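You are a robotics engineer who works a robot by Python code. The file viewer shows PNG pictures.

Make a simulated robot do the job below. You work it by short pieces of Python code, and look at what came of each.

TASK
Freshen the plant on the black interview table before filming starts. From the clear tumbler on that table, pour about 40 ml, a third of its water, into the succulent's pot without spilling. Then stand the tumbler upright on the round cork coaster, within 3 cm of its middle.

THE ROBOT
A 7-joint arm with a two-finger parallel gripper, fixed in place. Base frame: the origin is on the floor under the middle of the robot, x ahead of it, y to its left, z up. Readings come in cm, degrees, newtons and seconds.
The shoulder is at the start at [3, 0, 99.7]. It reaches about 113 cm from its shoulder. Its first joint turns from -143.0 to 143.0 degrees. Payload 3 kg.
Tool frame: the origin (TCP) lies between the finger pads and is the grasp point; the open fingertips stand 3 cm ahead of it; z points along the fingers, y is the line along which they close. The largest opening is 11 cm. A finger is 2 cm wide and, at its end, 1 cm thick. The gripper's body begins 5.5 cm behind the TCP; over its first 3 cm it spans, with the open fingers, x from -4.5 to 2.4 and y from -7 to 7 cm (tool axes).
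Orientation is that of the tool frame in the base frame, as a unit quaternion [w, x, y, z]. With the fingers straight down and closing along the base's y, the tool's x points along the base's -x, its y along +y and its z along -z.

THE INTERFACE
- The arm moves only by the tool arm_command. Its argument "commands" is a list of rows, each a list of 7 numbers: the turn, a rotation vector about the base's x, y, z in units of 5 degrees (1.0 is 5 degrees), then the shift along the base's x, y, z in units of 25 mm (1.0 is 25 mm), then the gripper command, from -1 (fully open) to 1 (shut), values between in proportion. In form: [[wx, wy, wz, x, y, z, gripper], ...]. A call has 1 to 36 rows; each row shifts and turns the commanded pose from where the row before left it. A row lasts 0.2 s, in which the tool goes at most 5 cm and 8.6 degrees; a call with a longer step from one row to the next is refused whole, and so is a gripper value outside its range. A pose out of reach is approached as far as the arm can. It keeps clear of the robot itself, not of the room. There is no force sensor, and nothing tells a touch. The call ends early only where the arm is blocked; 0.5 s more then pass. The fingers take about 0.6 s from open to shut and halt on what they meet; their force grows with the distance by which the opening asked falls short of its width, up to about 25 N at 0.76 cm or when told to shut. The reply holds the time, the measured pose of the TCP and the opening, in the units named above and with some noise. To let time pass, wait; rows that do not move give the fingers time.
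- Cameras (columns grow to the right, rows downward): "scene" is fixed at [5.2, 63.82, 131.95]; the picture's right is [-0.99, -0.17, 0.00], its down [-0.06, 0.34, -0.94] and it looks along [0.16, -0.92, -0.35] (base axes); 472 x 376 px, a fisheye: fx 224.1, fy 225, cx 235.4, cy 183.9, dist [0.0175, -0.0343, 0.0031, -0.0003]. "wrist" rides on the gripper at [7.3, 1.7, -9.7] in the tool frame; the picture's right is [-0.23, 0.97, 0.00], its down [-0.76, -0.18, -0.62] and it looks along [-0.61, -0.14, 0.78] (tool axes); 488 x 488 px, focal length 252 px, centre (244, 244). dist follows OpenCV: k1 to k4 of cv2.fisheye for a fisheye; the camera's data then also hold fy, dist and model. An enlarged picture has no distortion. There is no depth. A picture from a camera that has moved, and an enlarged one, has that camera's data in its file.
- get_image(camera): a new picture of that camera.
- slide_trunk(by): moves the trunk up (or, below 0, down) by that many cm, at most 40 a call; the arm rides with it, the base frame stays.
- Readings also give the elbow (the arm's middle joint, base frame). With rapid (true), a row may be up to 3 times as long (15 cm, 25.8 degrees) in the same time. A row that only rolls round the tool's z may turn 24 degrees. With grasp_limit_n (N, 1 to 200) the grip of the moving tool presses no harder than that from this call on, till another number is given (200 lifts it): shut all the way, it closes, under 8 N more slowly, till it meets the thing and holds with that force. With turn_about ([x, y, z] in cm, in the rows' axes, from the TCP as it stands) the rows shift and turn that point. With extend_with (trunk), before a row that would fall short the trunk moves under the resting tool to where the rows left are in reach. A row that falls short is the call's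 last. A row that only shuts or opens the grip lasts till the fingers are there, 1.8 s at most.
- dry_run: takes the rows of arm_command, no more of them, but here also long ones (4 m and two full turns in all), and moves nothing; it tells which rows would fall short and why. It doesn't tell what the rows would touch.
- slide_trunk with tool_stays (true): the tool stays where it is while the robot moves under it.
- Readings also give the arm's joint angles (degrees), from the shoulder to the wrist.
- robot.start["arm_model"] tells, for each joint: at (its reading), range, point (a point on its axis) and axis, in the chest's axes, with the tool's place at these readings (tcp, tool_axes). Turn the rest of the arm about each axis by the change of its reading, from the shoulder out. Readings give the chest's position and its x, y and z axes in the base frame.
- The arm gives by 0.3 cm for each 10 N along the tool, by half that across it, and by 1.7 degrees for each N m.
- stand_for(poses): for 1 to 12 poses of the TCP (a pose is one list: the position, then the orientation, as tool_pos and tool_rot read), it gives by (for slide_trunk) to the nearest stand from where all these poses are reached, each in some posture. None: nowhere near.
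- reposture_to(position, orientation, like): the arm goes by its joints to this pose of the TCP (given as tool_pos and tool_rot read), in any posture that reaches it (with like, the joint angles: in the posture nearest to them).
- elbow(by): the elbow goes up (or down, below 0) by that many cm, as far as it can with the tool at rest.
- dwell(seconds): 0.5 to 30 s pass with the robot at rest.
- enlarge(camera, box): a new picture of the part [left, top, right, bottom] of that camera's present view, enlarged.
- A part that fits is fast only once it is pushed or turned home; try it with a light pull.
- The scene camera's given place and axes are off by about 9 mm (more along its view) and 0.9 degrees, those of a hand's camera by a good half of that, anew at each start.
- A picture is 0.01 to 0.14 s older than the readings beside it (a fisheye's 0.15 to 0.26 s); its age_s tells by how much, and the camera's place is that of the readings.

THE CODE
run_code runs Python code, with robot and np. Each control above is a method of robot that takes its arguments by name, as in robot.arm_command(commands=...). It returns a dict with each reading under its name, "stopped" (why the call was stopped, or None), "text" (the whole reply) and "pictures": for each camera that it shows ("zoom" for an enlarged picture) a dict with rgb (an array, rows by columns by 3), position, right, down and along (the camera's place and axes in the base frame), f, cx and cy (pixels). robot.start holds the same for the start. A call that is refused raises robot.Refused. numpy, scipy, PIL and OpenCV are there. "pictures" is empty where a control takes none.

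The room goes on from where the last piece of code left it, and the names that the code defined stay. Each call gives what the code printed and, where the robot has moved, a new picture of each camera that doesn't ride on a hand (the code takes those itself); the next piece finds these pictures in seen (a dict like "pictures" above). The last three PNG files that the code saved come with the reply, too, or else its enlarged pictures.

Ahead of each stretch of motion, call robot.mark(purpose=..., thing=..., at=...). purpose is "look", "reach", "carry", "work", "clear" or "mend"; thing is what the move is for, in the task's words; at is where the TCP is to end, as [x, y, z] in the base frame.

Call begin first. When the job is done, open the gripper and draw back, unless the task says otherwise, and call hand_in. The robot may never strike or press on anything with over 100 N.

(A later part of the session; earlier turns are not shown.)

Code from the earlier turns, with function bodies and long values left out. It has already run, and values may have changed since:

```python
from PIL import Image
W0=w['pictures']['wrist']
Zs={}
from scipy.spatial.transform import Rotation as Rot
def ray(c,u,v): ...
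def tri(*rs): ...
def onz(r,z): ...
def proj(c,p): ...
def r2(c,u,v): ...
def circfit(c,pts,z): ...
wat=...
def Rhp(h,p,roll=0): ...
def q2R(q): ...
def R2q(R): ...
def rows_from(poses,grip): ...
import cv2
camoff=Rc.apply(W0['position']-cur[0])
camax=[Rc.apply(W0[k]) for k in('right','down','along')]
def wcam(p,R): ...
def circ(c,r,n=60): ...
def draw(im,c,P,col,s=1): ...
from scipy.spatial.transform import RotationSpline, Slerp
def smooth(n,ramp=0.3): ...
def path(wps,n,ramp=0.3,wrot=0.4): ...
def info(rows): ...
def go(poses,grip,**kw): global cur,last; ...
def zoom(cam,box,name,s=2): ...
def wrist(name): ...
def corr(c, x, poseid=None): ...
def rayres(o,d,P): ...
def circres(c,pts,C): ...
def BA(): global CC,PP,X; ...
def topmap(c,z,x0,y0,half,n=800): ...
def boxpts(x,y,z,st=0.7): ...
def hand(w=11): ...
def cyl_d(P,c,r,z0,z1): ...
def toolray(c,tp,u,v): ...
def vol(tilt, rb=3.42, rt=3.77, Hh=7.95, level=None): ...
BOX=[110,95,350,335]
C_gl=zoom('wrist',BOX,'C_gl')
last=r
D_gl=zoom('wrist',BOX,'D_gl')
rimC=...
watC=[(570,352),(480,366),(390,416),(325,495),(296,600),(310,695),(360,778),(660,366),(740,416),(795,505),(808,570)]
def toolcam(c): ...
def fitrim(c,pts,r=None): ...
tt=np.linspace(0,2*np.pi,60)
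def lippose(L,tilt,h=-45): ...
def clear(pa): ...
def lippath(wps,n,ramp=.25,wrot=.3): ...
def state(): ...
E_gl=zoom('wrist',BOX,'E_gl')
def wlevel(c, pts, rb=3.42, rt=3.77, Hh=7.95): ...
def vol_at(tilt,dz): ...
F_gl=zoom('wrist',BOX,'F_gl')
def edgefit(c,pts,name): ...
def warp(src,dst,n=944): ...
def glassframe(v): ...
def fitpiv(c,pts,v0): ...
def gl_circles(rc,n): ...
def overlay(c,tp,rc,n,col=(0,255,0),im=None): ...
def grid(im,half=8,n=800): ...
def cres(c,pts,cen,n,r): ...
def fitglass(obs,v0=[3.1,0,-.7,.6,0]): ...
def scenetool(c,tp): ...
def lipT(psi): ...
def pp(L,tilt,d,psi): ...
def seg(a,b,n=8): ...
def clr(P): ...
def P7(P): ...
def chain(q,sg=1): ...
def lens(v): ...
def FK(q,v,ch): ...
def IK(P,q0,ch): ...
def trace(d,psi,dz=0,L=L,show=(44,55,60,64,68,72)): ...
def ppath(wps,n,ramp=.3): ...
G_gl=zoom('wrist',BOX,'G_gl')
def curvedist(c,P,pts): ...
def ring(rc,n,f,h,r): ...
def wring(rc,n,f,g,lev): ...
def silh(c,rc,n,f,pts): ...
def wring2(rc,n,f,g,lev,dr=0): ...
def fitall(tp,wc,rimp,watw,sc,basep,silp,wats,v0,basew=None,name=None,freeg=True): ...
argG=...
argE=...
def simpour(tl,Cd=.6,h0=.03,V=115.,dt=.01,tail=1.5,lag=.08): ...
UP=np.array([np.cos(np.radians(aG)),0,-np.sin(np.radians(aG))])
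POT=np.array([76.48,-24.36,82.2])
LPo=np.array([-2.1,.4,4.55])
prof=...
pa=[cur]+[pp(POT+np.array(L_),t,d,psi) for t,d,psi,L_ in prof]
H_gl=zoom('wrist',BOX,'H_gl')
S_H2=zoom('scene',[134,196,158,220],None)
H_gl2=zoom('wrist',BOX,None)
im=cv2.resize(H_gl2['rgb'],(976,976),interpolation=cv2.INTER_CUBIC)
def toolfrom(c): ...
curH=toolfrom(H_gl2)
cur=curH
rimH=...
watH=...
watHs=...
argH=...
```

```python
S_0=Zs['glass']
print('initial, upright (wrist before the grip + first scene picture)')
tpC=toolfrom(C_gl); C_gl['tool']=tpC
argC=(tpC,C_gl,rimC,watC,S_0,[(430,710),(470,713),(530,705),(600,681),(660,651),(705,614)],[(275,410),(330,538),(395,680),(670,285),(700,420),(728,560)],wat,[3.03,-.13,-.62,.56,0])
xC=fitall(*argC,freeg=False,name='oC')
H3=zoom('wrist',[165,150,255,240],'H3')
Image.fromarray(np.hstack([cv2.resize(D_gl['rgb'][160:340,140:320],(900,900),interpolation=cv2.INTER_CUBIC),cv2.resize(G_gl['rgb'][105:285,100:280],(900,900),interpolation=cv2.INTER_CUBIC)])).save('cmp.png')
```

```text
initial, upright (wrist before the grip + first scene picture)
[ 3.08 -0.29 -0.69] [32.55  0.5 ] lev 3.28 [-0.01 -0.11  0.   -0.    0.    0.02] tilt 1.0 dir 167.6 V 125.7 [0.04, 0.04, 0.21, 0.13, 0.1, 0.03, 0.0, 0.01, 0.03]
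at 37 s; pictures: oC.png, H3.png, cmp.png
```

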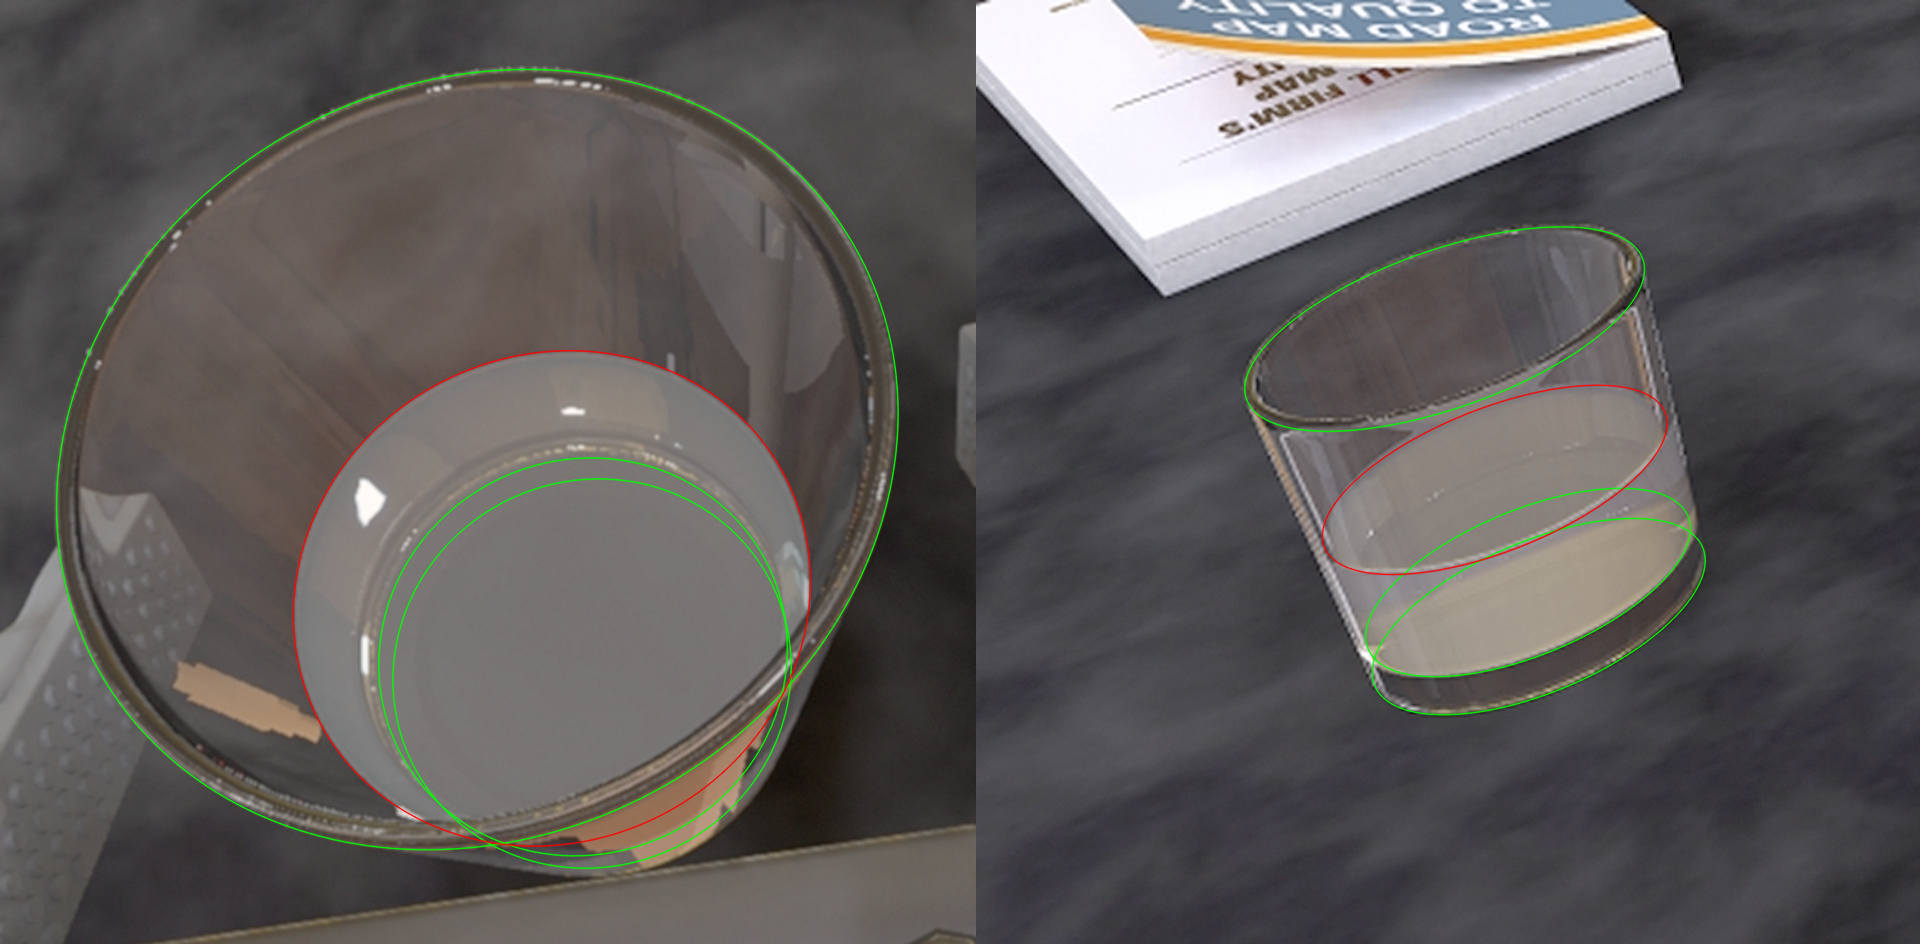

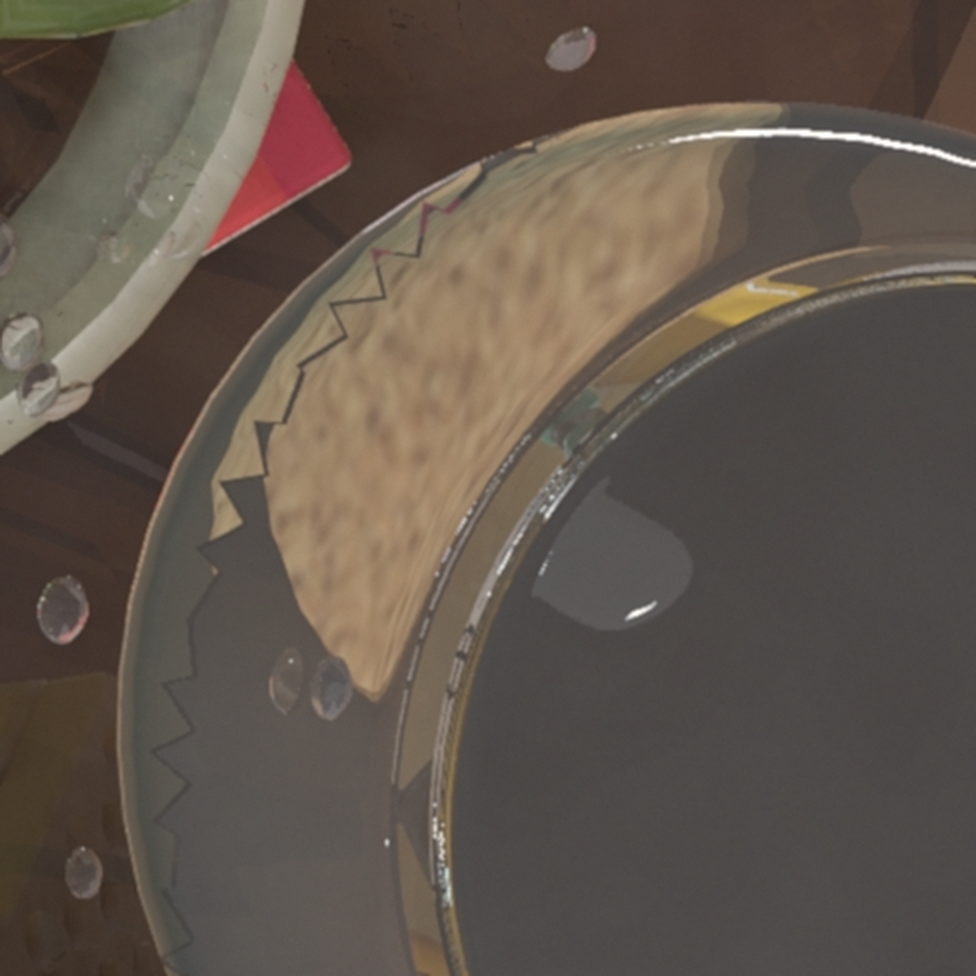

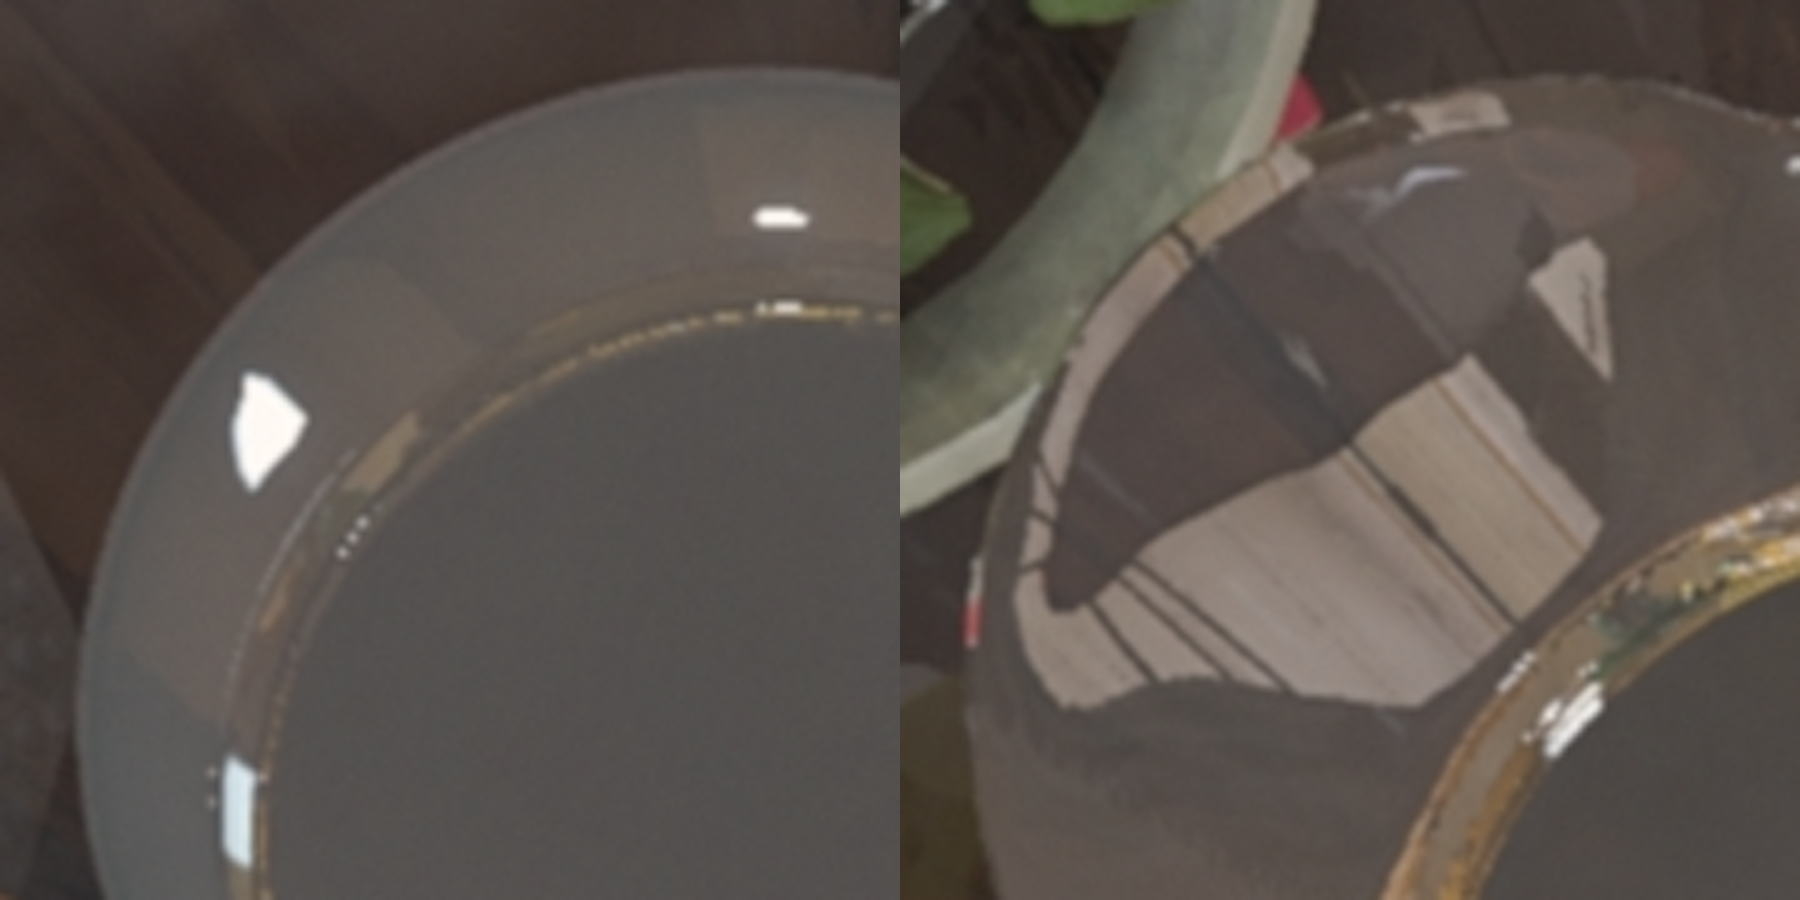

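```python
aG=53.0; RC=np.array([2.53,.04,-1.27]); UP=np.array([np.cos(np.radians(aG)),0,-np.sin(np.radians(aG))]); FW=np.cross(UP,[0,1,0]); LIP=RC+3.85*FW
GL=np.vstack([RC-h*UP+(4.02-h*.052)*(np.outer(np.cos(tt),FW)+np.outer(np.sin(tt),[0,1,0])) for h in np.linspace(0,9.1,25)])
def state2(P=None):
    P=P or cur; u=P[1].apply(UP); t=np.degrees(np.arccos(u[2])); d=np.degrees(np.arctan2(u[1],u[0]))
    dn=P[1].inv().apply([0,0,-1]); psi=np.degrees(np.arctan2(-dn[1],dn@FW))
    return np.array([*(P[0]+P[1].apply(lipT(psi))-POT),t,d,psi])
s0=state2(); print(s0,clr(cur))
ch=np.array(last['chest position'])
for d in (-45,-20,0,15,30,45,60):
  for psi in (-60,-30,20,45,60,75,90):
    dv=np.array([np.cos(np.radians(d)),np.sin(np.radians(d)),0]); L=POT-1.8*dv+[0,0,5.5]
    q=np.array(last['joint angles']); em=0
    for k in np.linspace(0,1,5): q,*e=IK(pp(L,28+17*k,s0[4]+(d-s0[4])*k,s0[5]+(psi-s0[5])*k),q,ch); em=max(em,e[1])
    q45=q
    for t in (53,61,68): q,*e=IK(pp(L,t,d,psi),q,ch); em=max(em,e[1])
    if em<2: print(d,psi,q45.round(0),q.round(0),round(em,1),clr(pp(L,48,d,psi))[:2],clr(pp(L,68,d,psi))[:2])
```

```text
[-4.03  2.    6.09 29.86 26.36 64.74] [1.76 1.88 5.55]
30 60 [   4.   24.    3.   12.  -46.   21. -149.] [   3.   31.   -1.    2.  -51.   33. -170.] 0.0 [0.2  1.56] [1.18 2.05]
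30 75 [   2.   26.    2.   10.  -52.   24. -133.] [   2.   33.   -1.    0.  -60.   34. -159.] 0.0 [0.21 0.74] [1.17 1.11]
30 90 [   1.   29.    1.    7.  -55.   28. -123.] [   3.   37.   -3.   -4.  -71.   36. -153.] 1.8 [0.18 0.12] [1.18 0.14]
45 60 [   7.   23.    2.   15.  -54.   16. -154.] [   3.   27.    0.   10.  -58.   25. -165.] 0.0 [0.34 0.83] [1.17 1.4 ]
45 75 [   6.   24.    1.   15.  -61.   18. -133.] [   2.   28.   -0.   10.  -66.   26. -147.] 0.0 [0.29 0.26] [1.16 0.34]
45 90 [   3.   26.    1.   13.  -65.   22. -118.] [   1.   30.   -1.    8.  -72.   29. -134.] 0.0 [0.36 0.08] [1.18 0.12]
60 60 [  11.   22.    2.   17.  -61.   12. -159.] [   7.   24.   -1.   14.  -68.   19. -161.] 0.0 [0.48 0.39] [0.87 0.98]
60 75 [  11.   23.   -1.   17.  -73.   13. -130.] [   7.   25.   -3.   15.  -77.   21. -139.] 0.0 [0.44 0.19] [0.86 0.44]
60 90 [   9.   24.   -2.   17.  -78.   17. -112.] [   6.   27.   -3.   14.  -83.   24. -122.] 0.0 [0.47 0.15] [0.88 0.22]
at 37 s; pictures: none, as the robot has not moved
```

```python
DD,PP_=37,67
Lq=np.array([-1.6,-.75,6.1])
def mk(prof): return [cur]+[pp(POT+np.array(L_),t,d,psi) for t,d,psi,L_ in prof]
prof=[(32,28,65,[-3.8,1.6,6.4]),(36.5,31.5,66,[-3.1,.7,6.9]),(42.5,35,66.5,[-2.4,-.1,7.1]),(50,DD,PP_,[-1.85,-.6,6.8]),(58,DD,PP_,[-1.6,-.75,6.4]),(66,DD,PP_,Lq),(68.3,DD,PP_,Lq),(67.5,DD,PP_,Lq),(59.3,DD,PP_,[-1.6,-.75,6.4]),(51,DD,PP_,[-1.85,-.7,6.9]),(43,36,PP_,[-2.5,-.6,7.5]),(37,34,PP_,[-3.3,-.6,8.0]),(34.5,33,PP_,[-3.8,-.6,8.2])]
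for off in (1,0,-1,-2):
    tl=[30+off]+[p[0]+off for p in prof]
    print(off,[np.round(simpour(tl,Cd,h0,V=86.5)[:3],1) for Cd,h0 in ((.35,.03),(.55,.03),(.8,0))])
pa=mk(prof); print([clr(P)[:2] for P in pa]); rows=rows_from(pa,1); info(rows)
CO=np.array([56.4,-25.25,75.5]); BASE=RC-9.1*UP
def upright(b,h): R=Rhp(h,aG); return np.array(b)-R.apply(BASE),R
print(robot.dry_run(commands=rows_from(pa+[upright(CO+[0,0,4],-40),upright(CO,-40),(upright(CO,-40)[0]+[-4,3.4,12],Rhp(-40,aG))],1))['text'])
print(robot.dry_run(commands=rows_from(pa[:8]+[pp(POT+Lq,t,DD,PP_) for t in (70,72,74,76)],1))['text'])
```

```text
1 [array([ 7.8, 19.1,  2.9]), array([10.9, 27.2,  1.8]), array([14.9, 37.6,  1.4])]
0 [array([ 6.1, 15.4,  4.8]), array([ 8.6, 22.2,  2.1]), array([12. , 31.4,  1.6])]
-1 [array([ 4.5, 12. ,  4.5]), array([ 6.5, 17.6,  3.1]), array([ 9.4, 25.5,  1.8])]
-2 [array([3.2, 9. , 3.2]), array([ 4.6, 13.3,  4.6]), array([ 6.9, 19.9,  2.4])]
[array([1.76, 1.88]), array([1.79, 2.1 ]), array([1.39, 2.45]), array([1.33, 1.77]), array([1.34, 1.14]), array([1.43, 1.19]), array([1.61, 1.44]), array([1.73, 1.52]), array([1.69, 1.49]), array([1.51, 1.22]), array([1.53, 1.18]), array([1.81, 1.62]), array([2.3 , 2.21]), array([2.66, 2.58])]
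13 rows max turn 8.300000000000004 max shift 1.6821650211009436
every row is in reach
every row is in reach
at 37 s; pictures: scene
```

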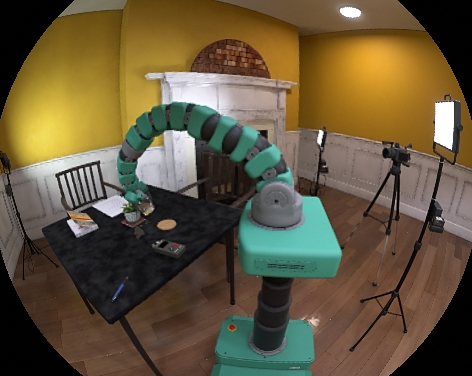

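```python
prof=[(32.3,28,65,[-3.8,1.6,6.4]),(37.5,31.5,66,[-3.1,.7,6.9]),(44.3,35,66.5,[-2.4,-.1,7.0]),(52.2,DD,PP_,[-1.85,-.6,6.7]),(60.4,DD,PP_,[-1.6,-.75,6.25]),(68.6,DD,PP_,Lq),(71,DD,PP_,Lq),(70.3,DD,PP_,Lq),(62,DD,PP_,[-1.6,-.75,6.25]),(53.7,DD,PP_,[-1.85,-.7,6.7]),(45.5,36,PP_,[-2.5,-.6,7.3]),(39,34,PP_,[-3.3,-.6,7.8]),(36,33,PP_,[-3.8,-.6,8.0])]
for off in (0,-1,-2,-3,-4):
    tl=[30+off]+[p[0]+off for p in prof]
    print(off,[np.round(simpour(tl,Cd,h0,V=86.5)[:3],1) for Cd,h0 in ((.35,.03),(.55,.03),(.8,0))])
pa=mk(prof); print(np.min([clr(P)[:2] for P in pa],0)); rows=rows_from(pa,1); info(rows); print(robot.dry_run(commands=rows)['text'])
```

```text
0 [array([11.4, 26.2,  2. ]), array([15.4, 36.4,  1.5]), array([20.2, 48.5,  1.4])]
-1 [array([ 9.2, 22. ,  2.4]), array([12.7, 31. ,  1.7]), array([17. , 42.1,  1.4])]
-2 [array([ 7.3, 18. ,  3. ]), array([10.2, 25.8,  1.8]), array([14. , 35.8,  1.5])]
-3 [array([ 5.6, 14.4,  5.6]), array([ 7.9, 20.8,  2.3]), array([11.2, 29.7,  1.5])]
-4 [array([ 4.1, 11.1,  4.1]), array([ 5.9, 16.3,  3.7]), array([ 8.6, 23.8,  1.8])]
[1.36 1.23]
13 rows max turn 8.300000000000006 max shift 1.7151796942697604
every row is in reach
at 37 s; pictures: scene
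```

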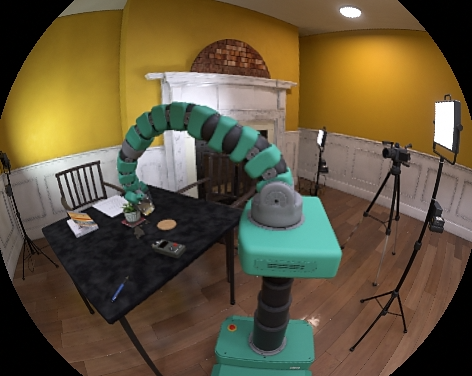

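```python
prof=prof[:-2]+[(38,34,PP_,[-3.4,-.6,7.8]),(33,33,PP_,[-4.2,-.7,8.1]),(31,33,PP_,[-4.6,-.8,8.2])]
pa=mk(prof); print(np.min([clr(P)[:2] for P in pa],0))
robot.mark(purpose='work',thing="top up the succulent's pot to about 40 ml from the tumbler",at=[float(v) for v in pa[-1][0]])
r=go(pa,1)
if np.degrees(np.arccos(cur[1].apply(UP)[2]))>45:
    print('ended early, tipping back'); go(path([cur,pa[-1]],7,ramp=.1),1)
WI=wrist('wI'); I_gl=zoom('wrist',BOX,'I_gl'); cur=curI=toolfrom(I_gl); I_gl['tool']=cur; WI['tool']=toolfrom(WI)
S_I=zoom('scene',[122,192,162,240],'S_I')
```

```text
[1.36 1.23]
14 rows max turn 8.300000000000006 max shift 1.7151796942697604
time: 40.0
tool_pos: [67.18, -26.52, 90.3]
tool_rot: [0.282, 0.929, -0.204, 0.127]
width: 7.67
joint angles: [8.2, 20.1, 1.9, 18.5, -54.9, 14.6, -126.4]
elbow: [48.75, -8.29, 127.5]
joints allow a turn about the tool's z of: [300.0, -40.0]
trunk travel left (down, up): [-37.4, 11.6]
chest position: [0.09, -0.03, 107.1]
chest axes: [[1.0, 0.0, -0.0011], [0.0, 1.0, 0.0], [0.0011, 0.0, 1.0]]
err [ 0.13  0.38 -0.14] [ 0.27  0.18 -0.23]
at 42 s; pictures: scene, wI.png, I_gl.png, S_I.png
```

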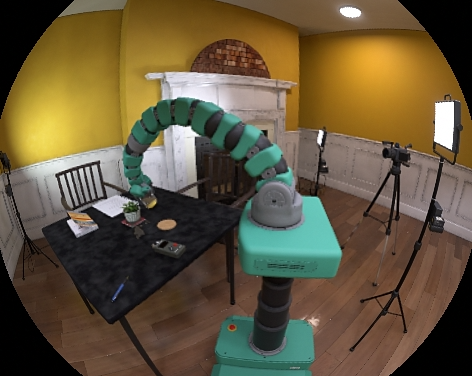

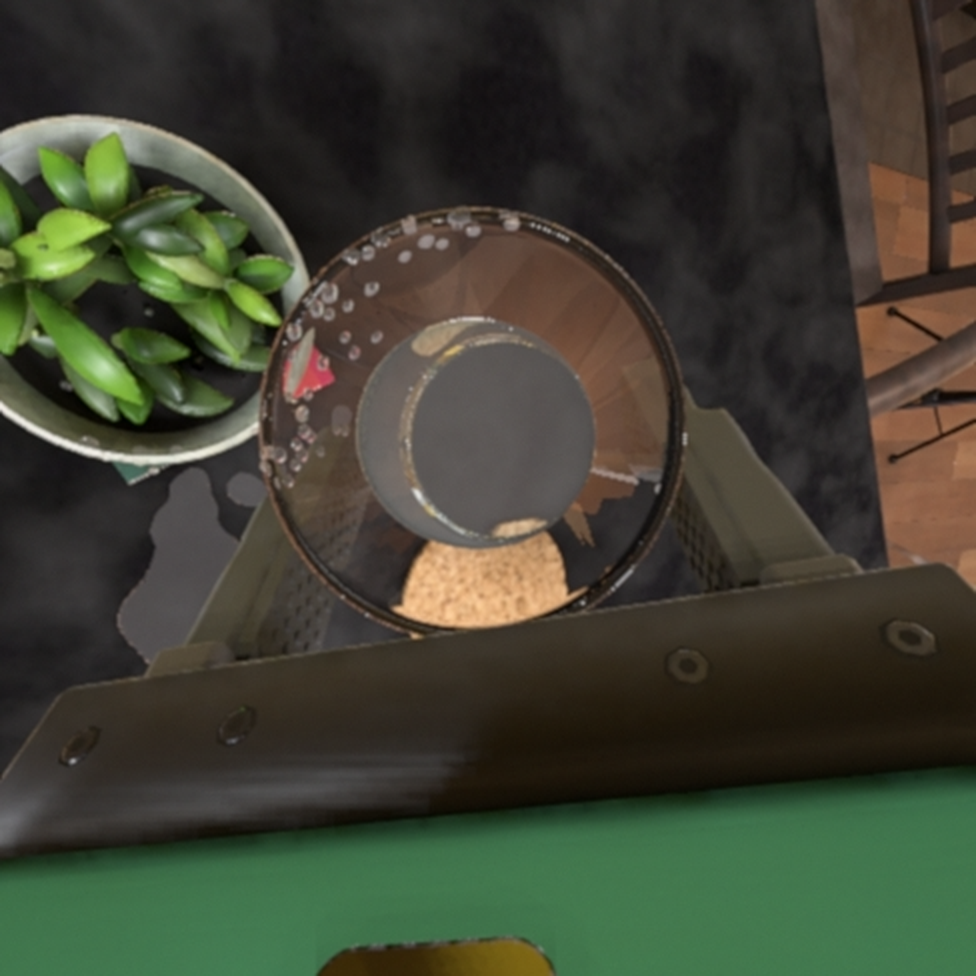

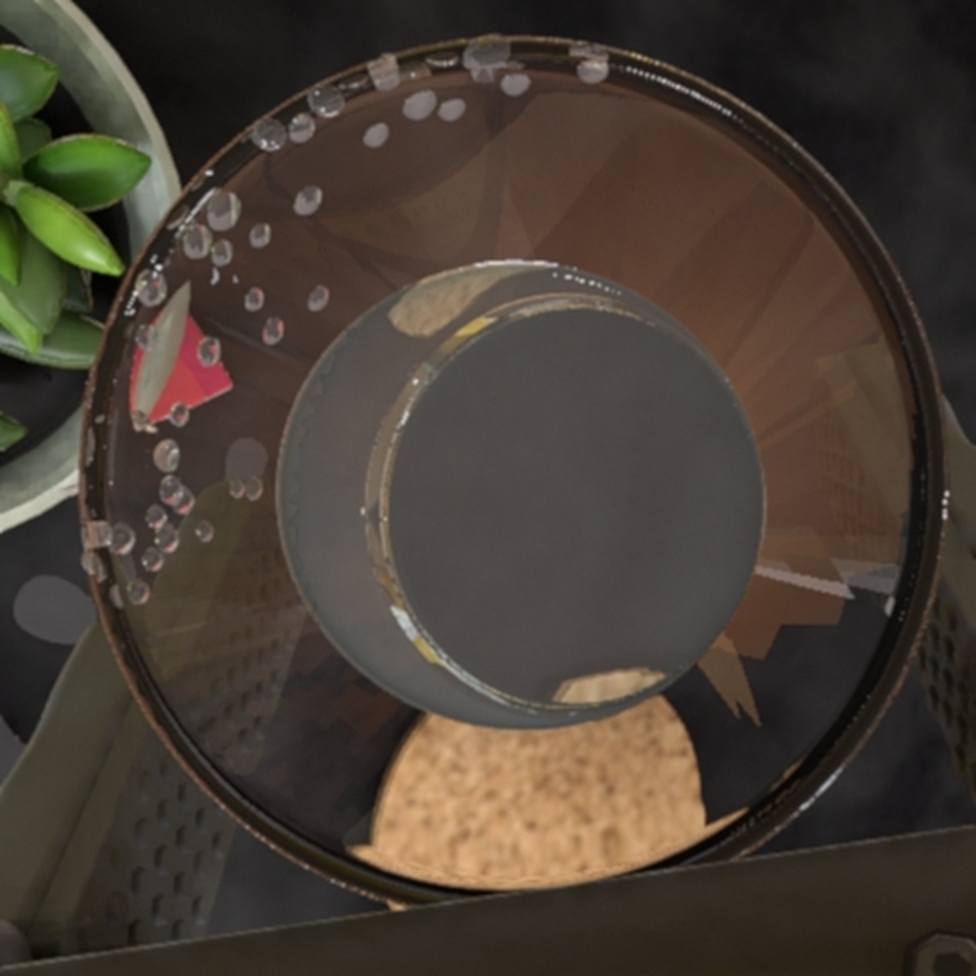

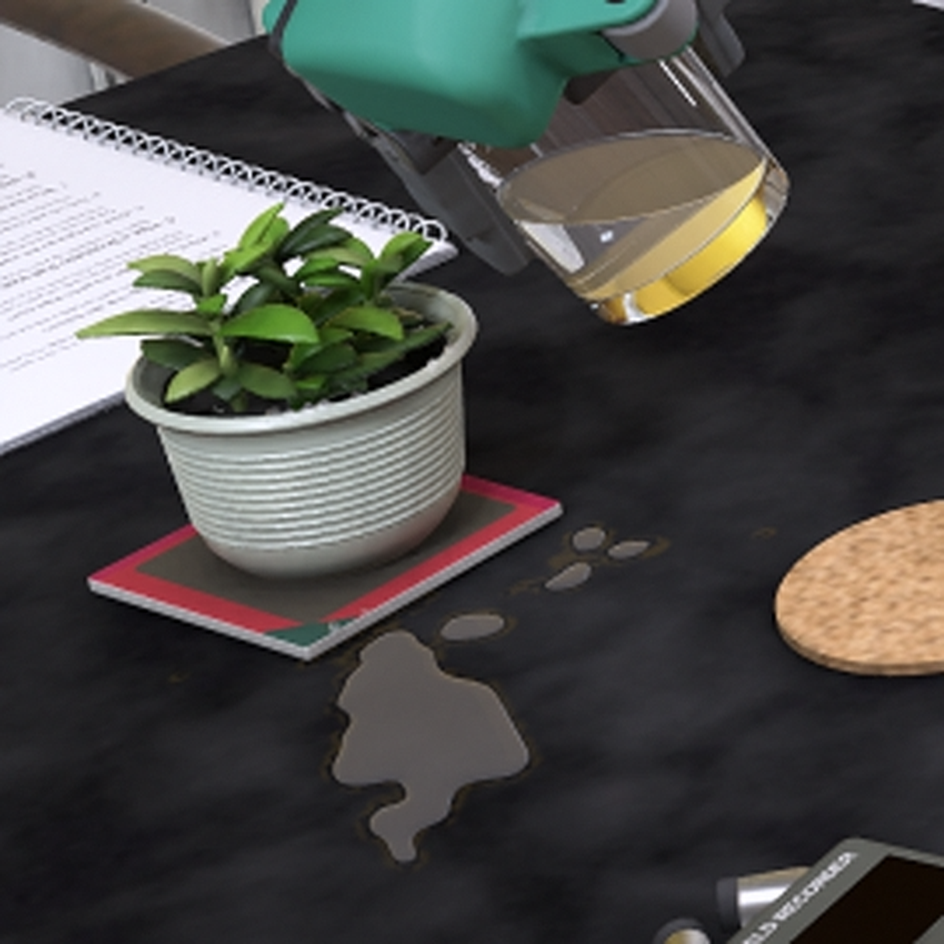

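```python
rimI=[(520,35),(430,43),(350,69),(240,146),(150,255),(95,370),(78,490),(92,610),(145,727),(230,823),(330,885),(385,901),(750,850),(833,777),(902,681),(939,570),(949,470),(934,360),(894,255),(821,155),(731,86),(630,46)]
watI=[(510,260),(430,274),(355,318),(300,388),(276,475),(285,560),(325,638),(390,697),(465,724),(545,728),(630,708),(703,658),(750,580),(766,500),(750,418),(705,345),(640,290),(570,264)]
watIs=[(496,198),(510,177),(555,153),(620,134),(680,127),(735,135),(762,151),(766,163),(745,184),(690,206),(620,221),(560,224),(515,216)]
argI=(curI,I_gl,rimI,watI,S_I,[(615,323),(650,320),(700,295),(750,254),(782,213),(791,185)],[(530,247),(565,282),(598,314),(700,58),(740,113),(785,174)],watIs,[2.5,.1,-1.3,.95,0])
xI=fitall(*argI,name='oI'); xI2=fitall(*argI,freeg=False)
```

```text
[ 2.49  0.07 -1.39] [55.92  2.32] lev 1.96 [ 0.05 -0.02 -0.03 -0.01  0.01  0.02] tilt 27.7 dir 36.1 V 74.7 [0.09, 0.05, 0.1, 0.16, 0.05, 0.01, 0.01, 0.01, 0.03]
[ 2.47  0.07 -1.37] [56.    2.35] lev 1.96 [ 0.06  0.01 -0.01 -0.    0.    0.03] tilt 27.7 dir 36.2 V 74.5 [0.09, 0.05, 0.11, 0.16, 0.06, 0.01, 0.0, 0.01, 0.05]
at 42 s; pictures: oI.png
```

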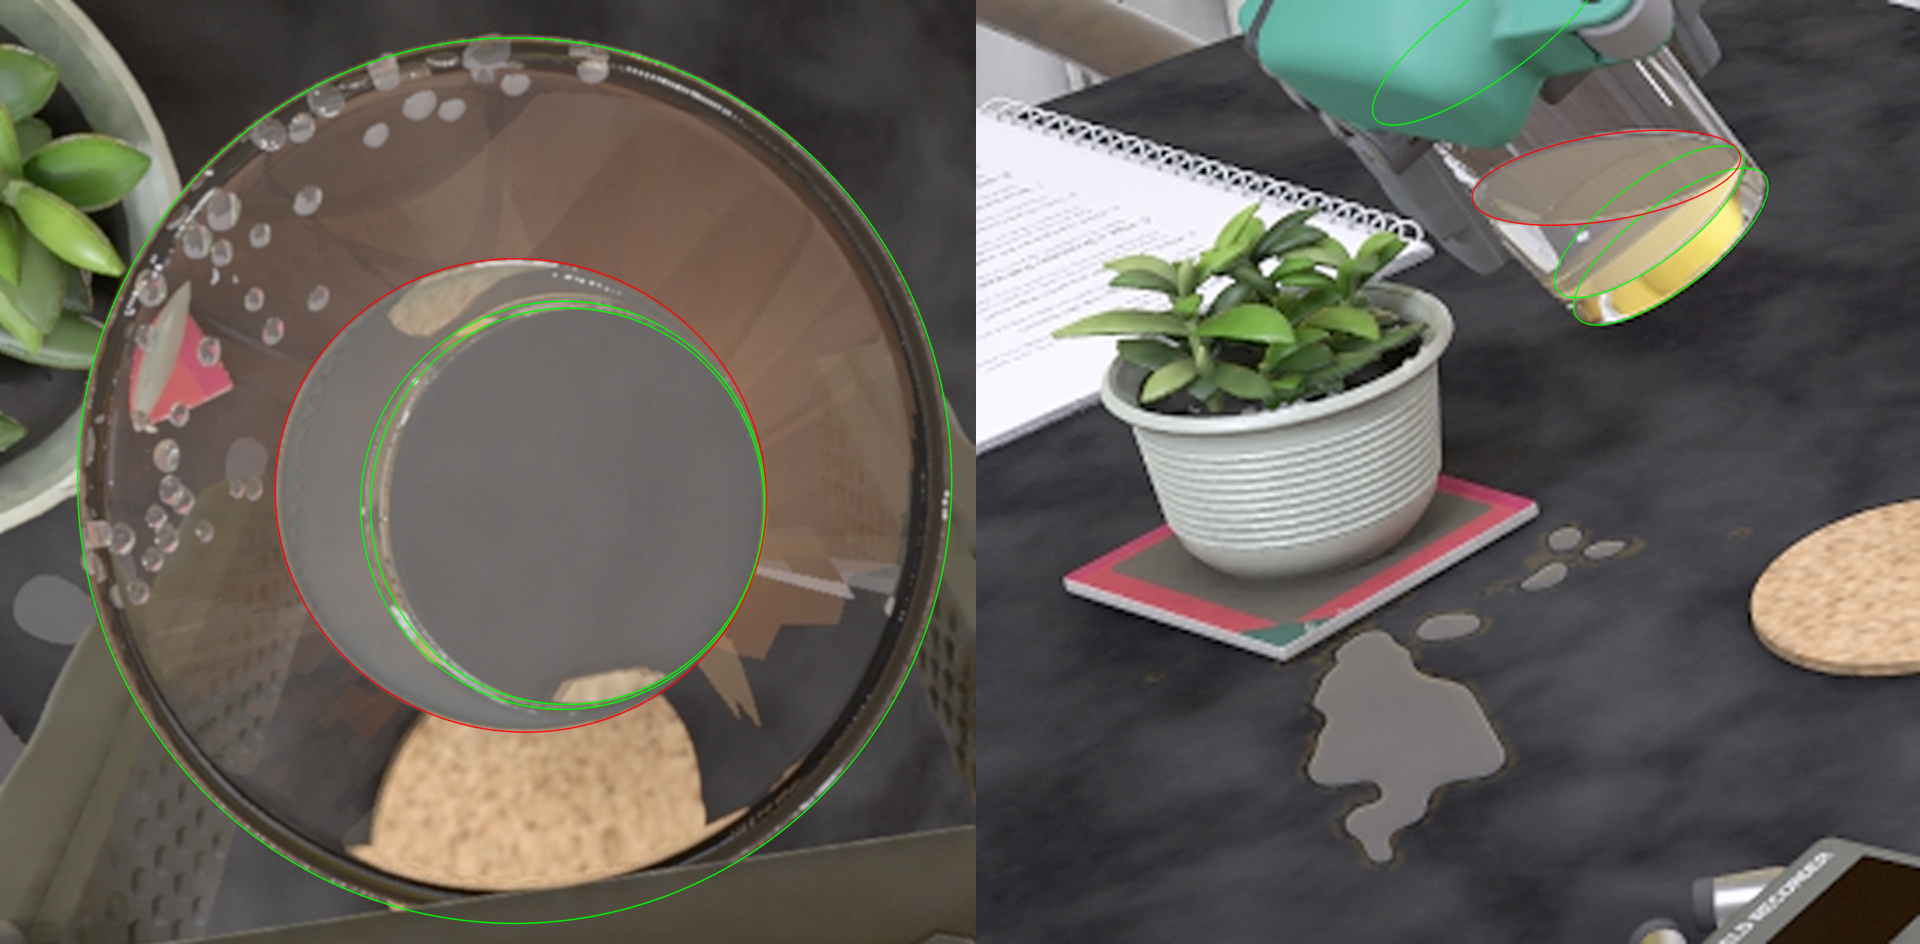

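```python
aG=56.0; RC=np.array([2.48,.07,-1.38]); UP=np.array([np.cos(np.radians(aG)),0,-np.sin(np.radians(aG))]); FW=np.cross(UP,[0,1,0])
GL=np.vstack([RC-h*UP+(4.02-h*.052)*(np.outer(np.cos(tt),FW)+np.outer(np.sin(tt),[0,1,0])) for h in np.linspace(0,9.1,25)])
BASE=RC-9.07*UP+[0,-.1,0]
print('base now',cur[0]+cur[1].apply(BASE),'coaster',circfit(corr(S_H2,X[:12]),[(677,757),(695,715),(760,672),(850,651),(930,652),(700,795),(770,815),(850,815),(930,790)],75.5))
HC=-38
end=upright(CO+[0,0,1.8],HC)
mid=(np.array([59.3,-25.4,87.8]),Slerp([0,1],Rot.concatenate([cur[1],end[1]]))(.8))
pa=path([cur,mid,end],15,ramp=.35)
print(end[0],[clr(P) for P in pa[::2]]); print(robot.dry_run(commands=rows_from(pa+[upright(CO-[0,0,.5],HC),(end[0]+[-4,3,9],end[1])],1))['text'])
robot.mark(purpose='carry',thing='tumbler to the round cork coaster',at=[float(v) for v in upright(CO,HC)[0]])
go(pa,1)
WJ=wrist(None); J_gl=zoom('wrist',BOX,'J_gl'); cur=curJ=toolfrom(J_gl); J_gl['tool']=cur
S_J=zoom('scene',[150,200,184,236],'S_J')
```

```text
base now [ 65.59 -29.48  84.46] coaster (array([ 56.32, -25.21,   5.11]), np.float64(0.1691308969307217))
[ 55.37 -24.48  83.84] [array([2.94, 3.03, 7.71]), array([3.26, 3.4 , 7.68]), array([4.27, 4.51, 7.59]), array([5.71, 5.69, 7.33]), array([7.12, 7.09, 6.63]), array([8.81, 8.62, 5.11]), array([10.35, 10.13,  3.35]), array([11.19, 11.03,  2.39])]
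every row is in reach
15 rows max turn 3.6774100189621697 max shift 1.6216053504875438
time: 45.1
tool_pos: [55.31, -24.26, 83.73]
tool_rot: [0.098, 0.903, -0.311, 0.281]
width: 7.67
joint angles: [36.8, 15.5, -36.6, 29.1, -20.2, -8.2, -87.5]
elbow: [39.78, -1.3, 121.44]
joints allow a turn about the tool's z of: [360.0, -80.0]
trunk travel left (down, up): [-36.6, 12.4]
chest position: [0.16, -0.06, 108.08]
chest axes: [[1.0, 0.0, -0.0007], [0.0, 1.0, 0.0001], [0.0007, -0.0001, 1.0]]
err [-0.06  0.22 -0.11] [-0.48 -0.41 -0.05]
at 45 s; pictures: scene, J_gl.png, S_J.png
```

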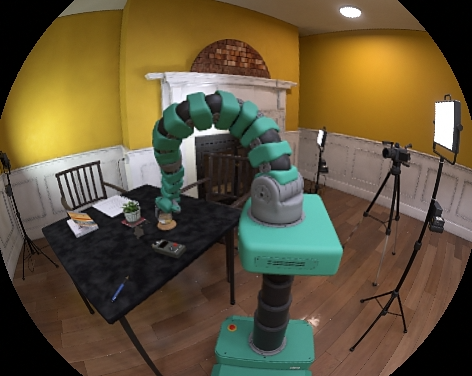

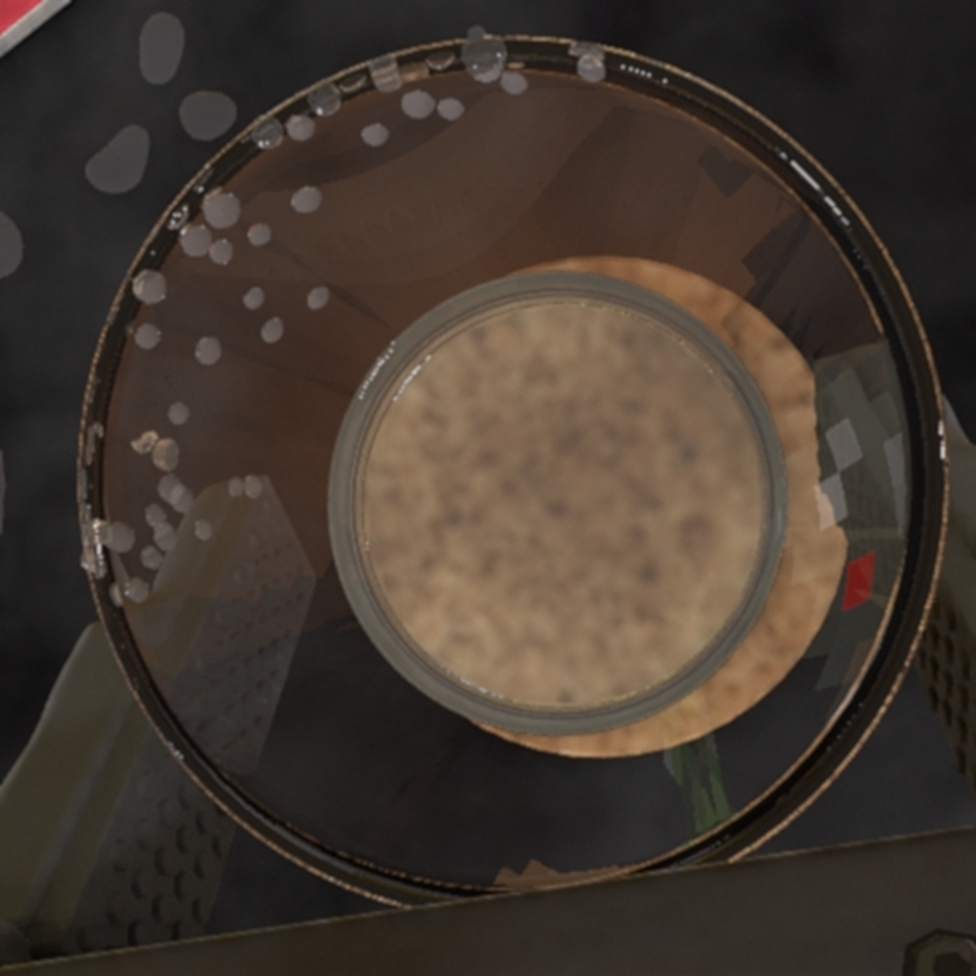

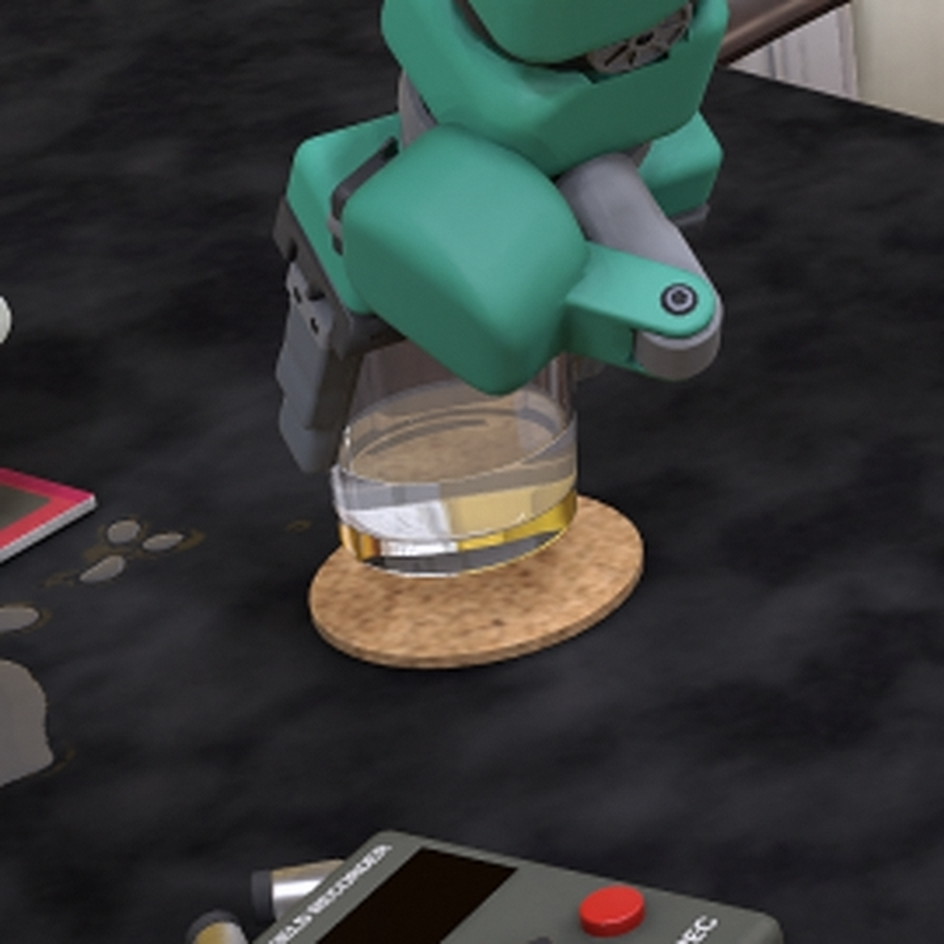

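```python
watJ=[(560,270),(480,283),(410,320),(355,387),(328,480),(338,575),(380,655),(445,710),(520,734),(600,732),(680,700),(745,640),(782,555),(788,480),(768,405),(722,336),(650,287)]
watJs=[(335,455),(350,420),(390,394),(430,382),(540,390),(568,405),(571,422),(545,447),(490,471),(420,484),(360,479)]
rimJ=[(520,35),(430,43),(350,69),(240,146),(150,255),(95,370),(77,490),(91,610),(145,727),(230,823),(330,885),(400,905),(740,856),(833,777),(902,681),(939,570),(949,470),(934,360),(894,255),(821,155),(731,86),(630,46)]
argJ=(curJ,J_gl,rimJ,watJ,S_J,[(350,556),(385,572),(440,577),(500,566),(550,543),(575,517)],[(332,480),(338,520),(576,400),(577,450),(577,500)],watJs,[2.5,.1,-1.3,.97,0])
xJ=fitall(*argJ,freeg=False,name='oJ')
rc,n,fw=glassframe(xJ[:5]); b=cur[0]+cur[1].apply(rc-9.07*n); print('base',b,'up',cur[1].apply(n))
print('coaster',circfit(corr(S_J,X[:12]),[(309,603),(322,572),(600,499),(635,520),(644,545),(625,585),(560,628),(470,655),(400,658),(335,640)],75.5), circfit(corr(J_gl,X[:12]),[(540,263),(620,255),(700,272),(770,315),(800,650),(740,715),(660,750),(580,757),(500,738)],75.5))
```

```text
[ 2.52  0.07 -1.42] [55.71  2.26] lev 1.99 [ 0.23 -0.02 -0.04  0.   -0.    0.  ] tilt 2.0 dir -136.0 V 75.2 [0.09, 0.03, 0.16, 0.13, 0.04, 0.06, 0.01, 0.0, 0.01]
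base [ 56.42 -25.1   77.33] up [-0.02 -0.02  1.  ]
coaster (array([ 56.3 , -25.14,   5.03]), np.float64(0.15269626658954305)) (array([ 56.16, -25.35,   4.92]), np.float64(0.07089397271004394))
at 45 s; pictures: oJ.png
```

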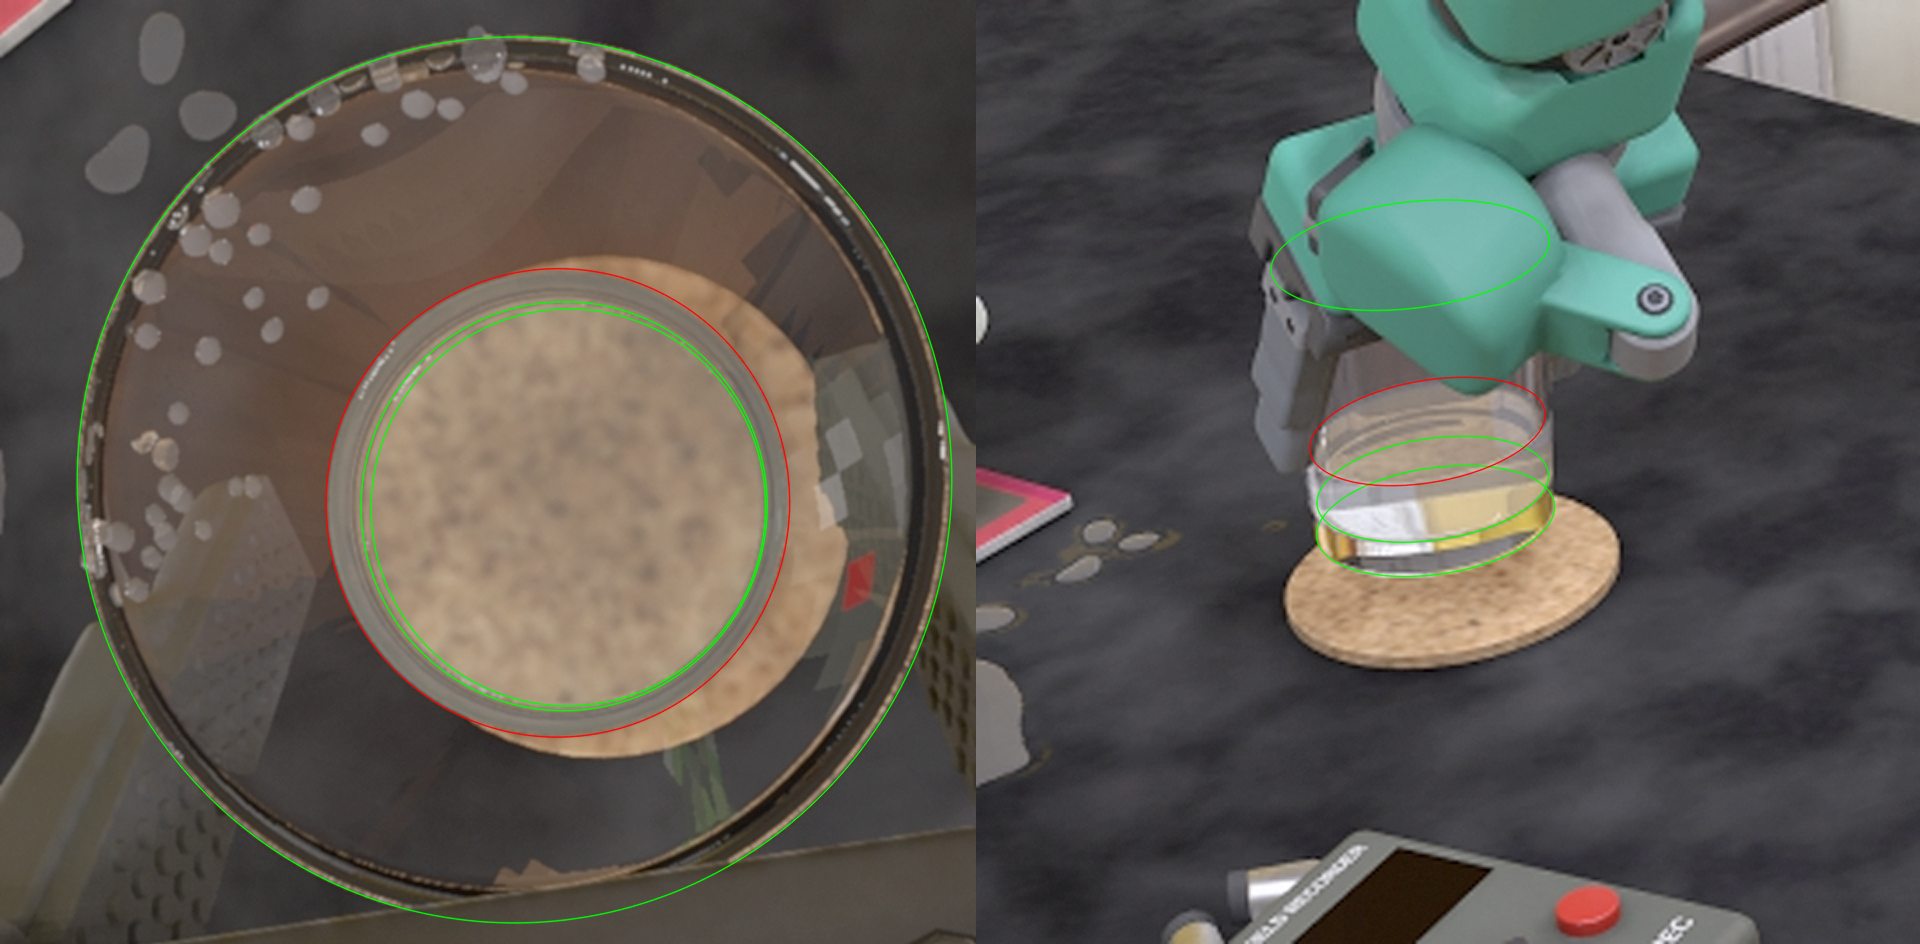

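```python
u=cur[1].apply(n); dR=Rot.from_rotvec(np.cross(u,[0,0,1])*.85); Rn=dR*cur[1]
tgt=(np.array([56.3,-25.2,75.38])-Rn.apply(rc-9.07*n),Rn)
pa=path([cur,tgt],6,ramp=.45)
print(robot.dry_run(commands=rows_from(pa+[(tgt[0]+[-4,3,9],Rn),(tgt[0]+[-5,4,17],Rn)],1))['text'])
robot.mark(purpose='carry',thing='tumbler onto the round cork coaster',at=[float(v) for v in tgt[0]])
go(pa,1)
K_gl=zoom('wrist',BOX,'K_gl'); cur=curK=toolfrom(K_gl)
S_K=zoom('scene',[150,200,184,236],'S_K'); print('base',cur[0]+cur[1].apply(rc-9.07*n))
```

```text
every row is in reach
6 rows max turn 0.46417379171046386 max shift 0.533311112294381
time: 46.8
tool_pos: [55.34, -24.32, 82.12]
tool_rot: [0.11, 0.904, -0.308, 0.276]
width: 7.67
joint angles: [36.4, 17.0, -34.2, 28.7, -9.5, -7.1, -102.5]
elbow: [41.11, -2.32, 120.82]
joints allow a turn about the tool's z of: [360.0, -80.0]
trunk travel left (down, up): [-37.6, 11.4]
chest position: [0.01, -0.03, 108.61]
chest axes: [[1.0, 0.0, -0.0004], [0.0, 1.0, -0.0001], [0.0004, 0.0001, 1.0]]
err [0.09 0.14 0.26] [ 0.12 -0.35 -0.11]
base [ 56.39 -25.42  75.65]
at 47 s; pictures: scene, K_gl.png, S_K.png
```

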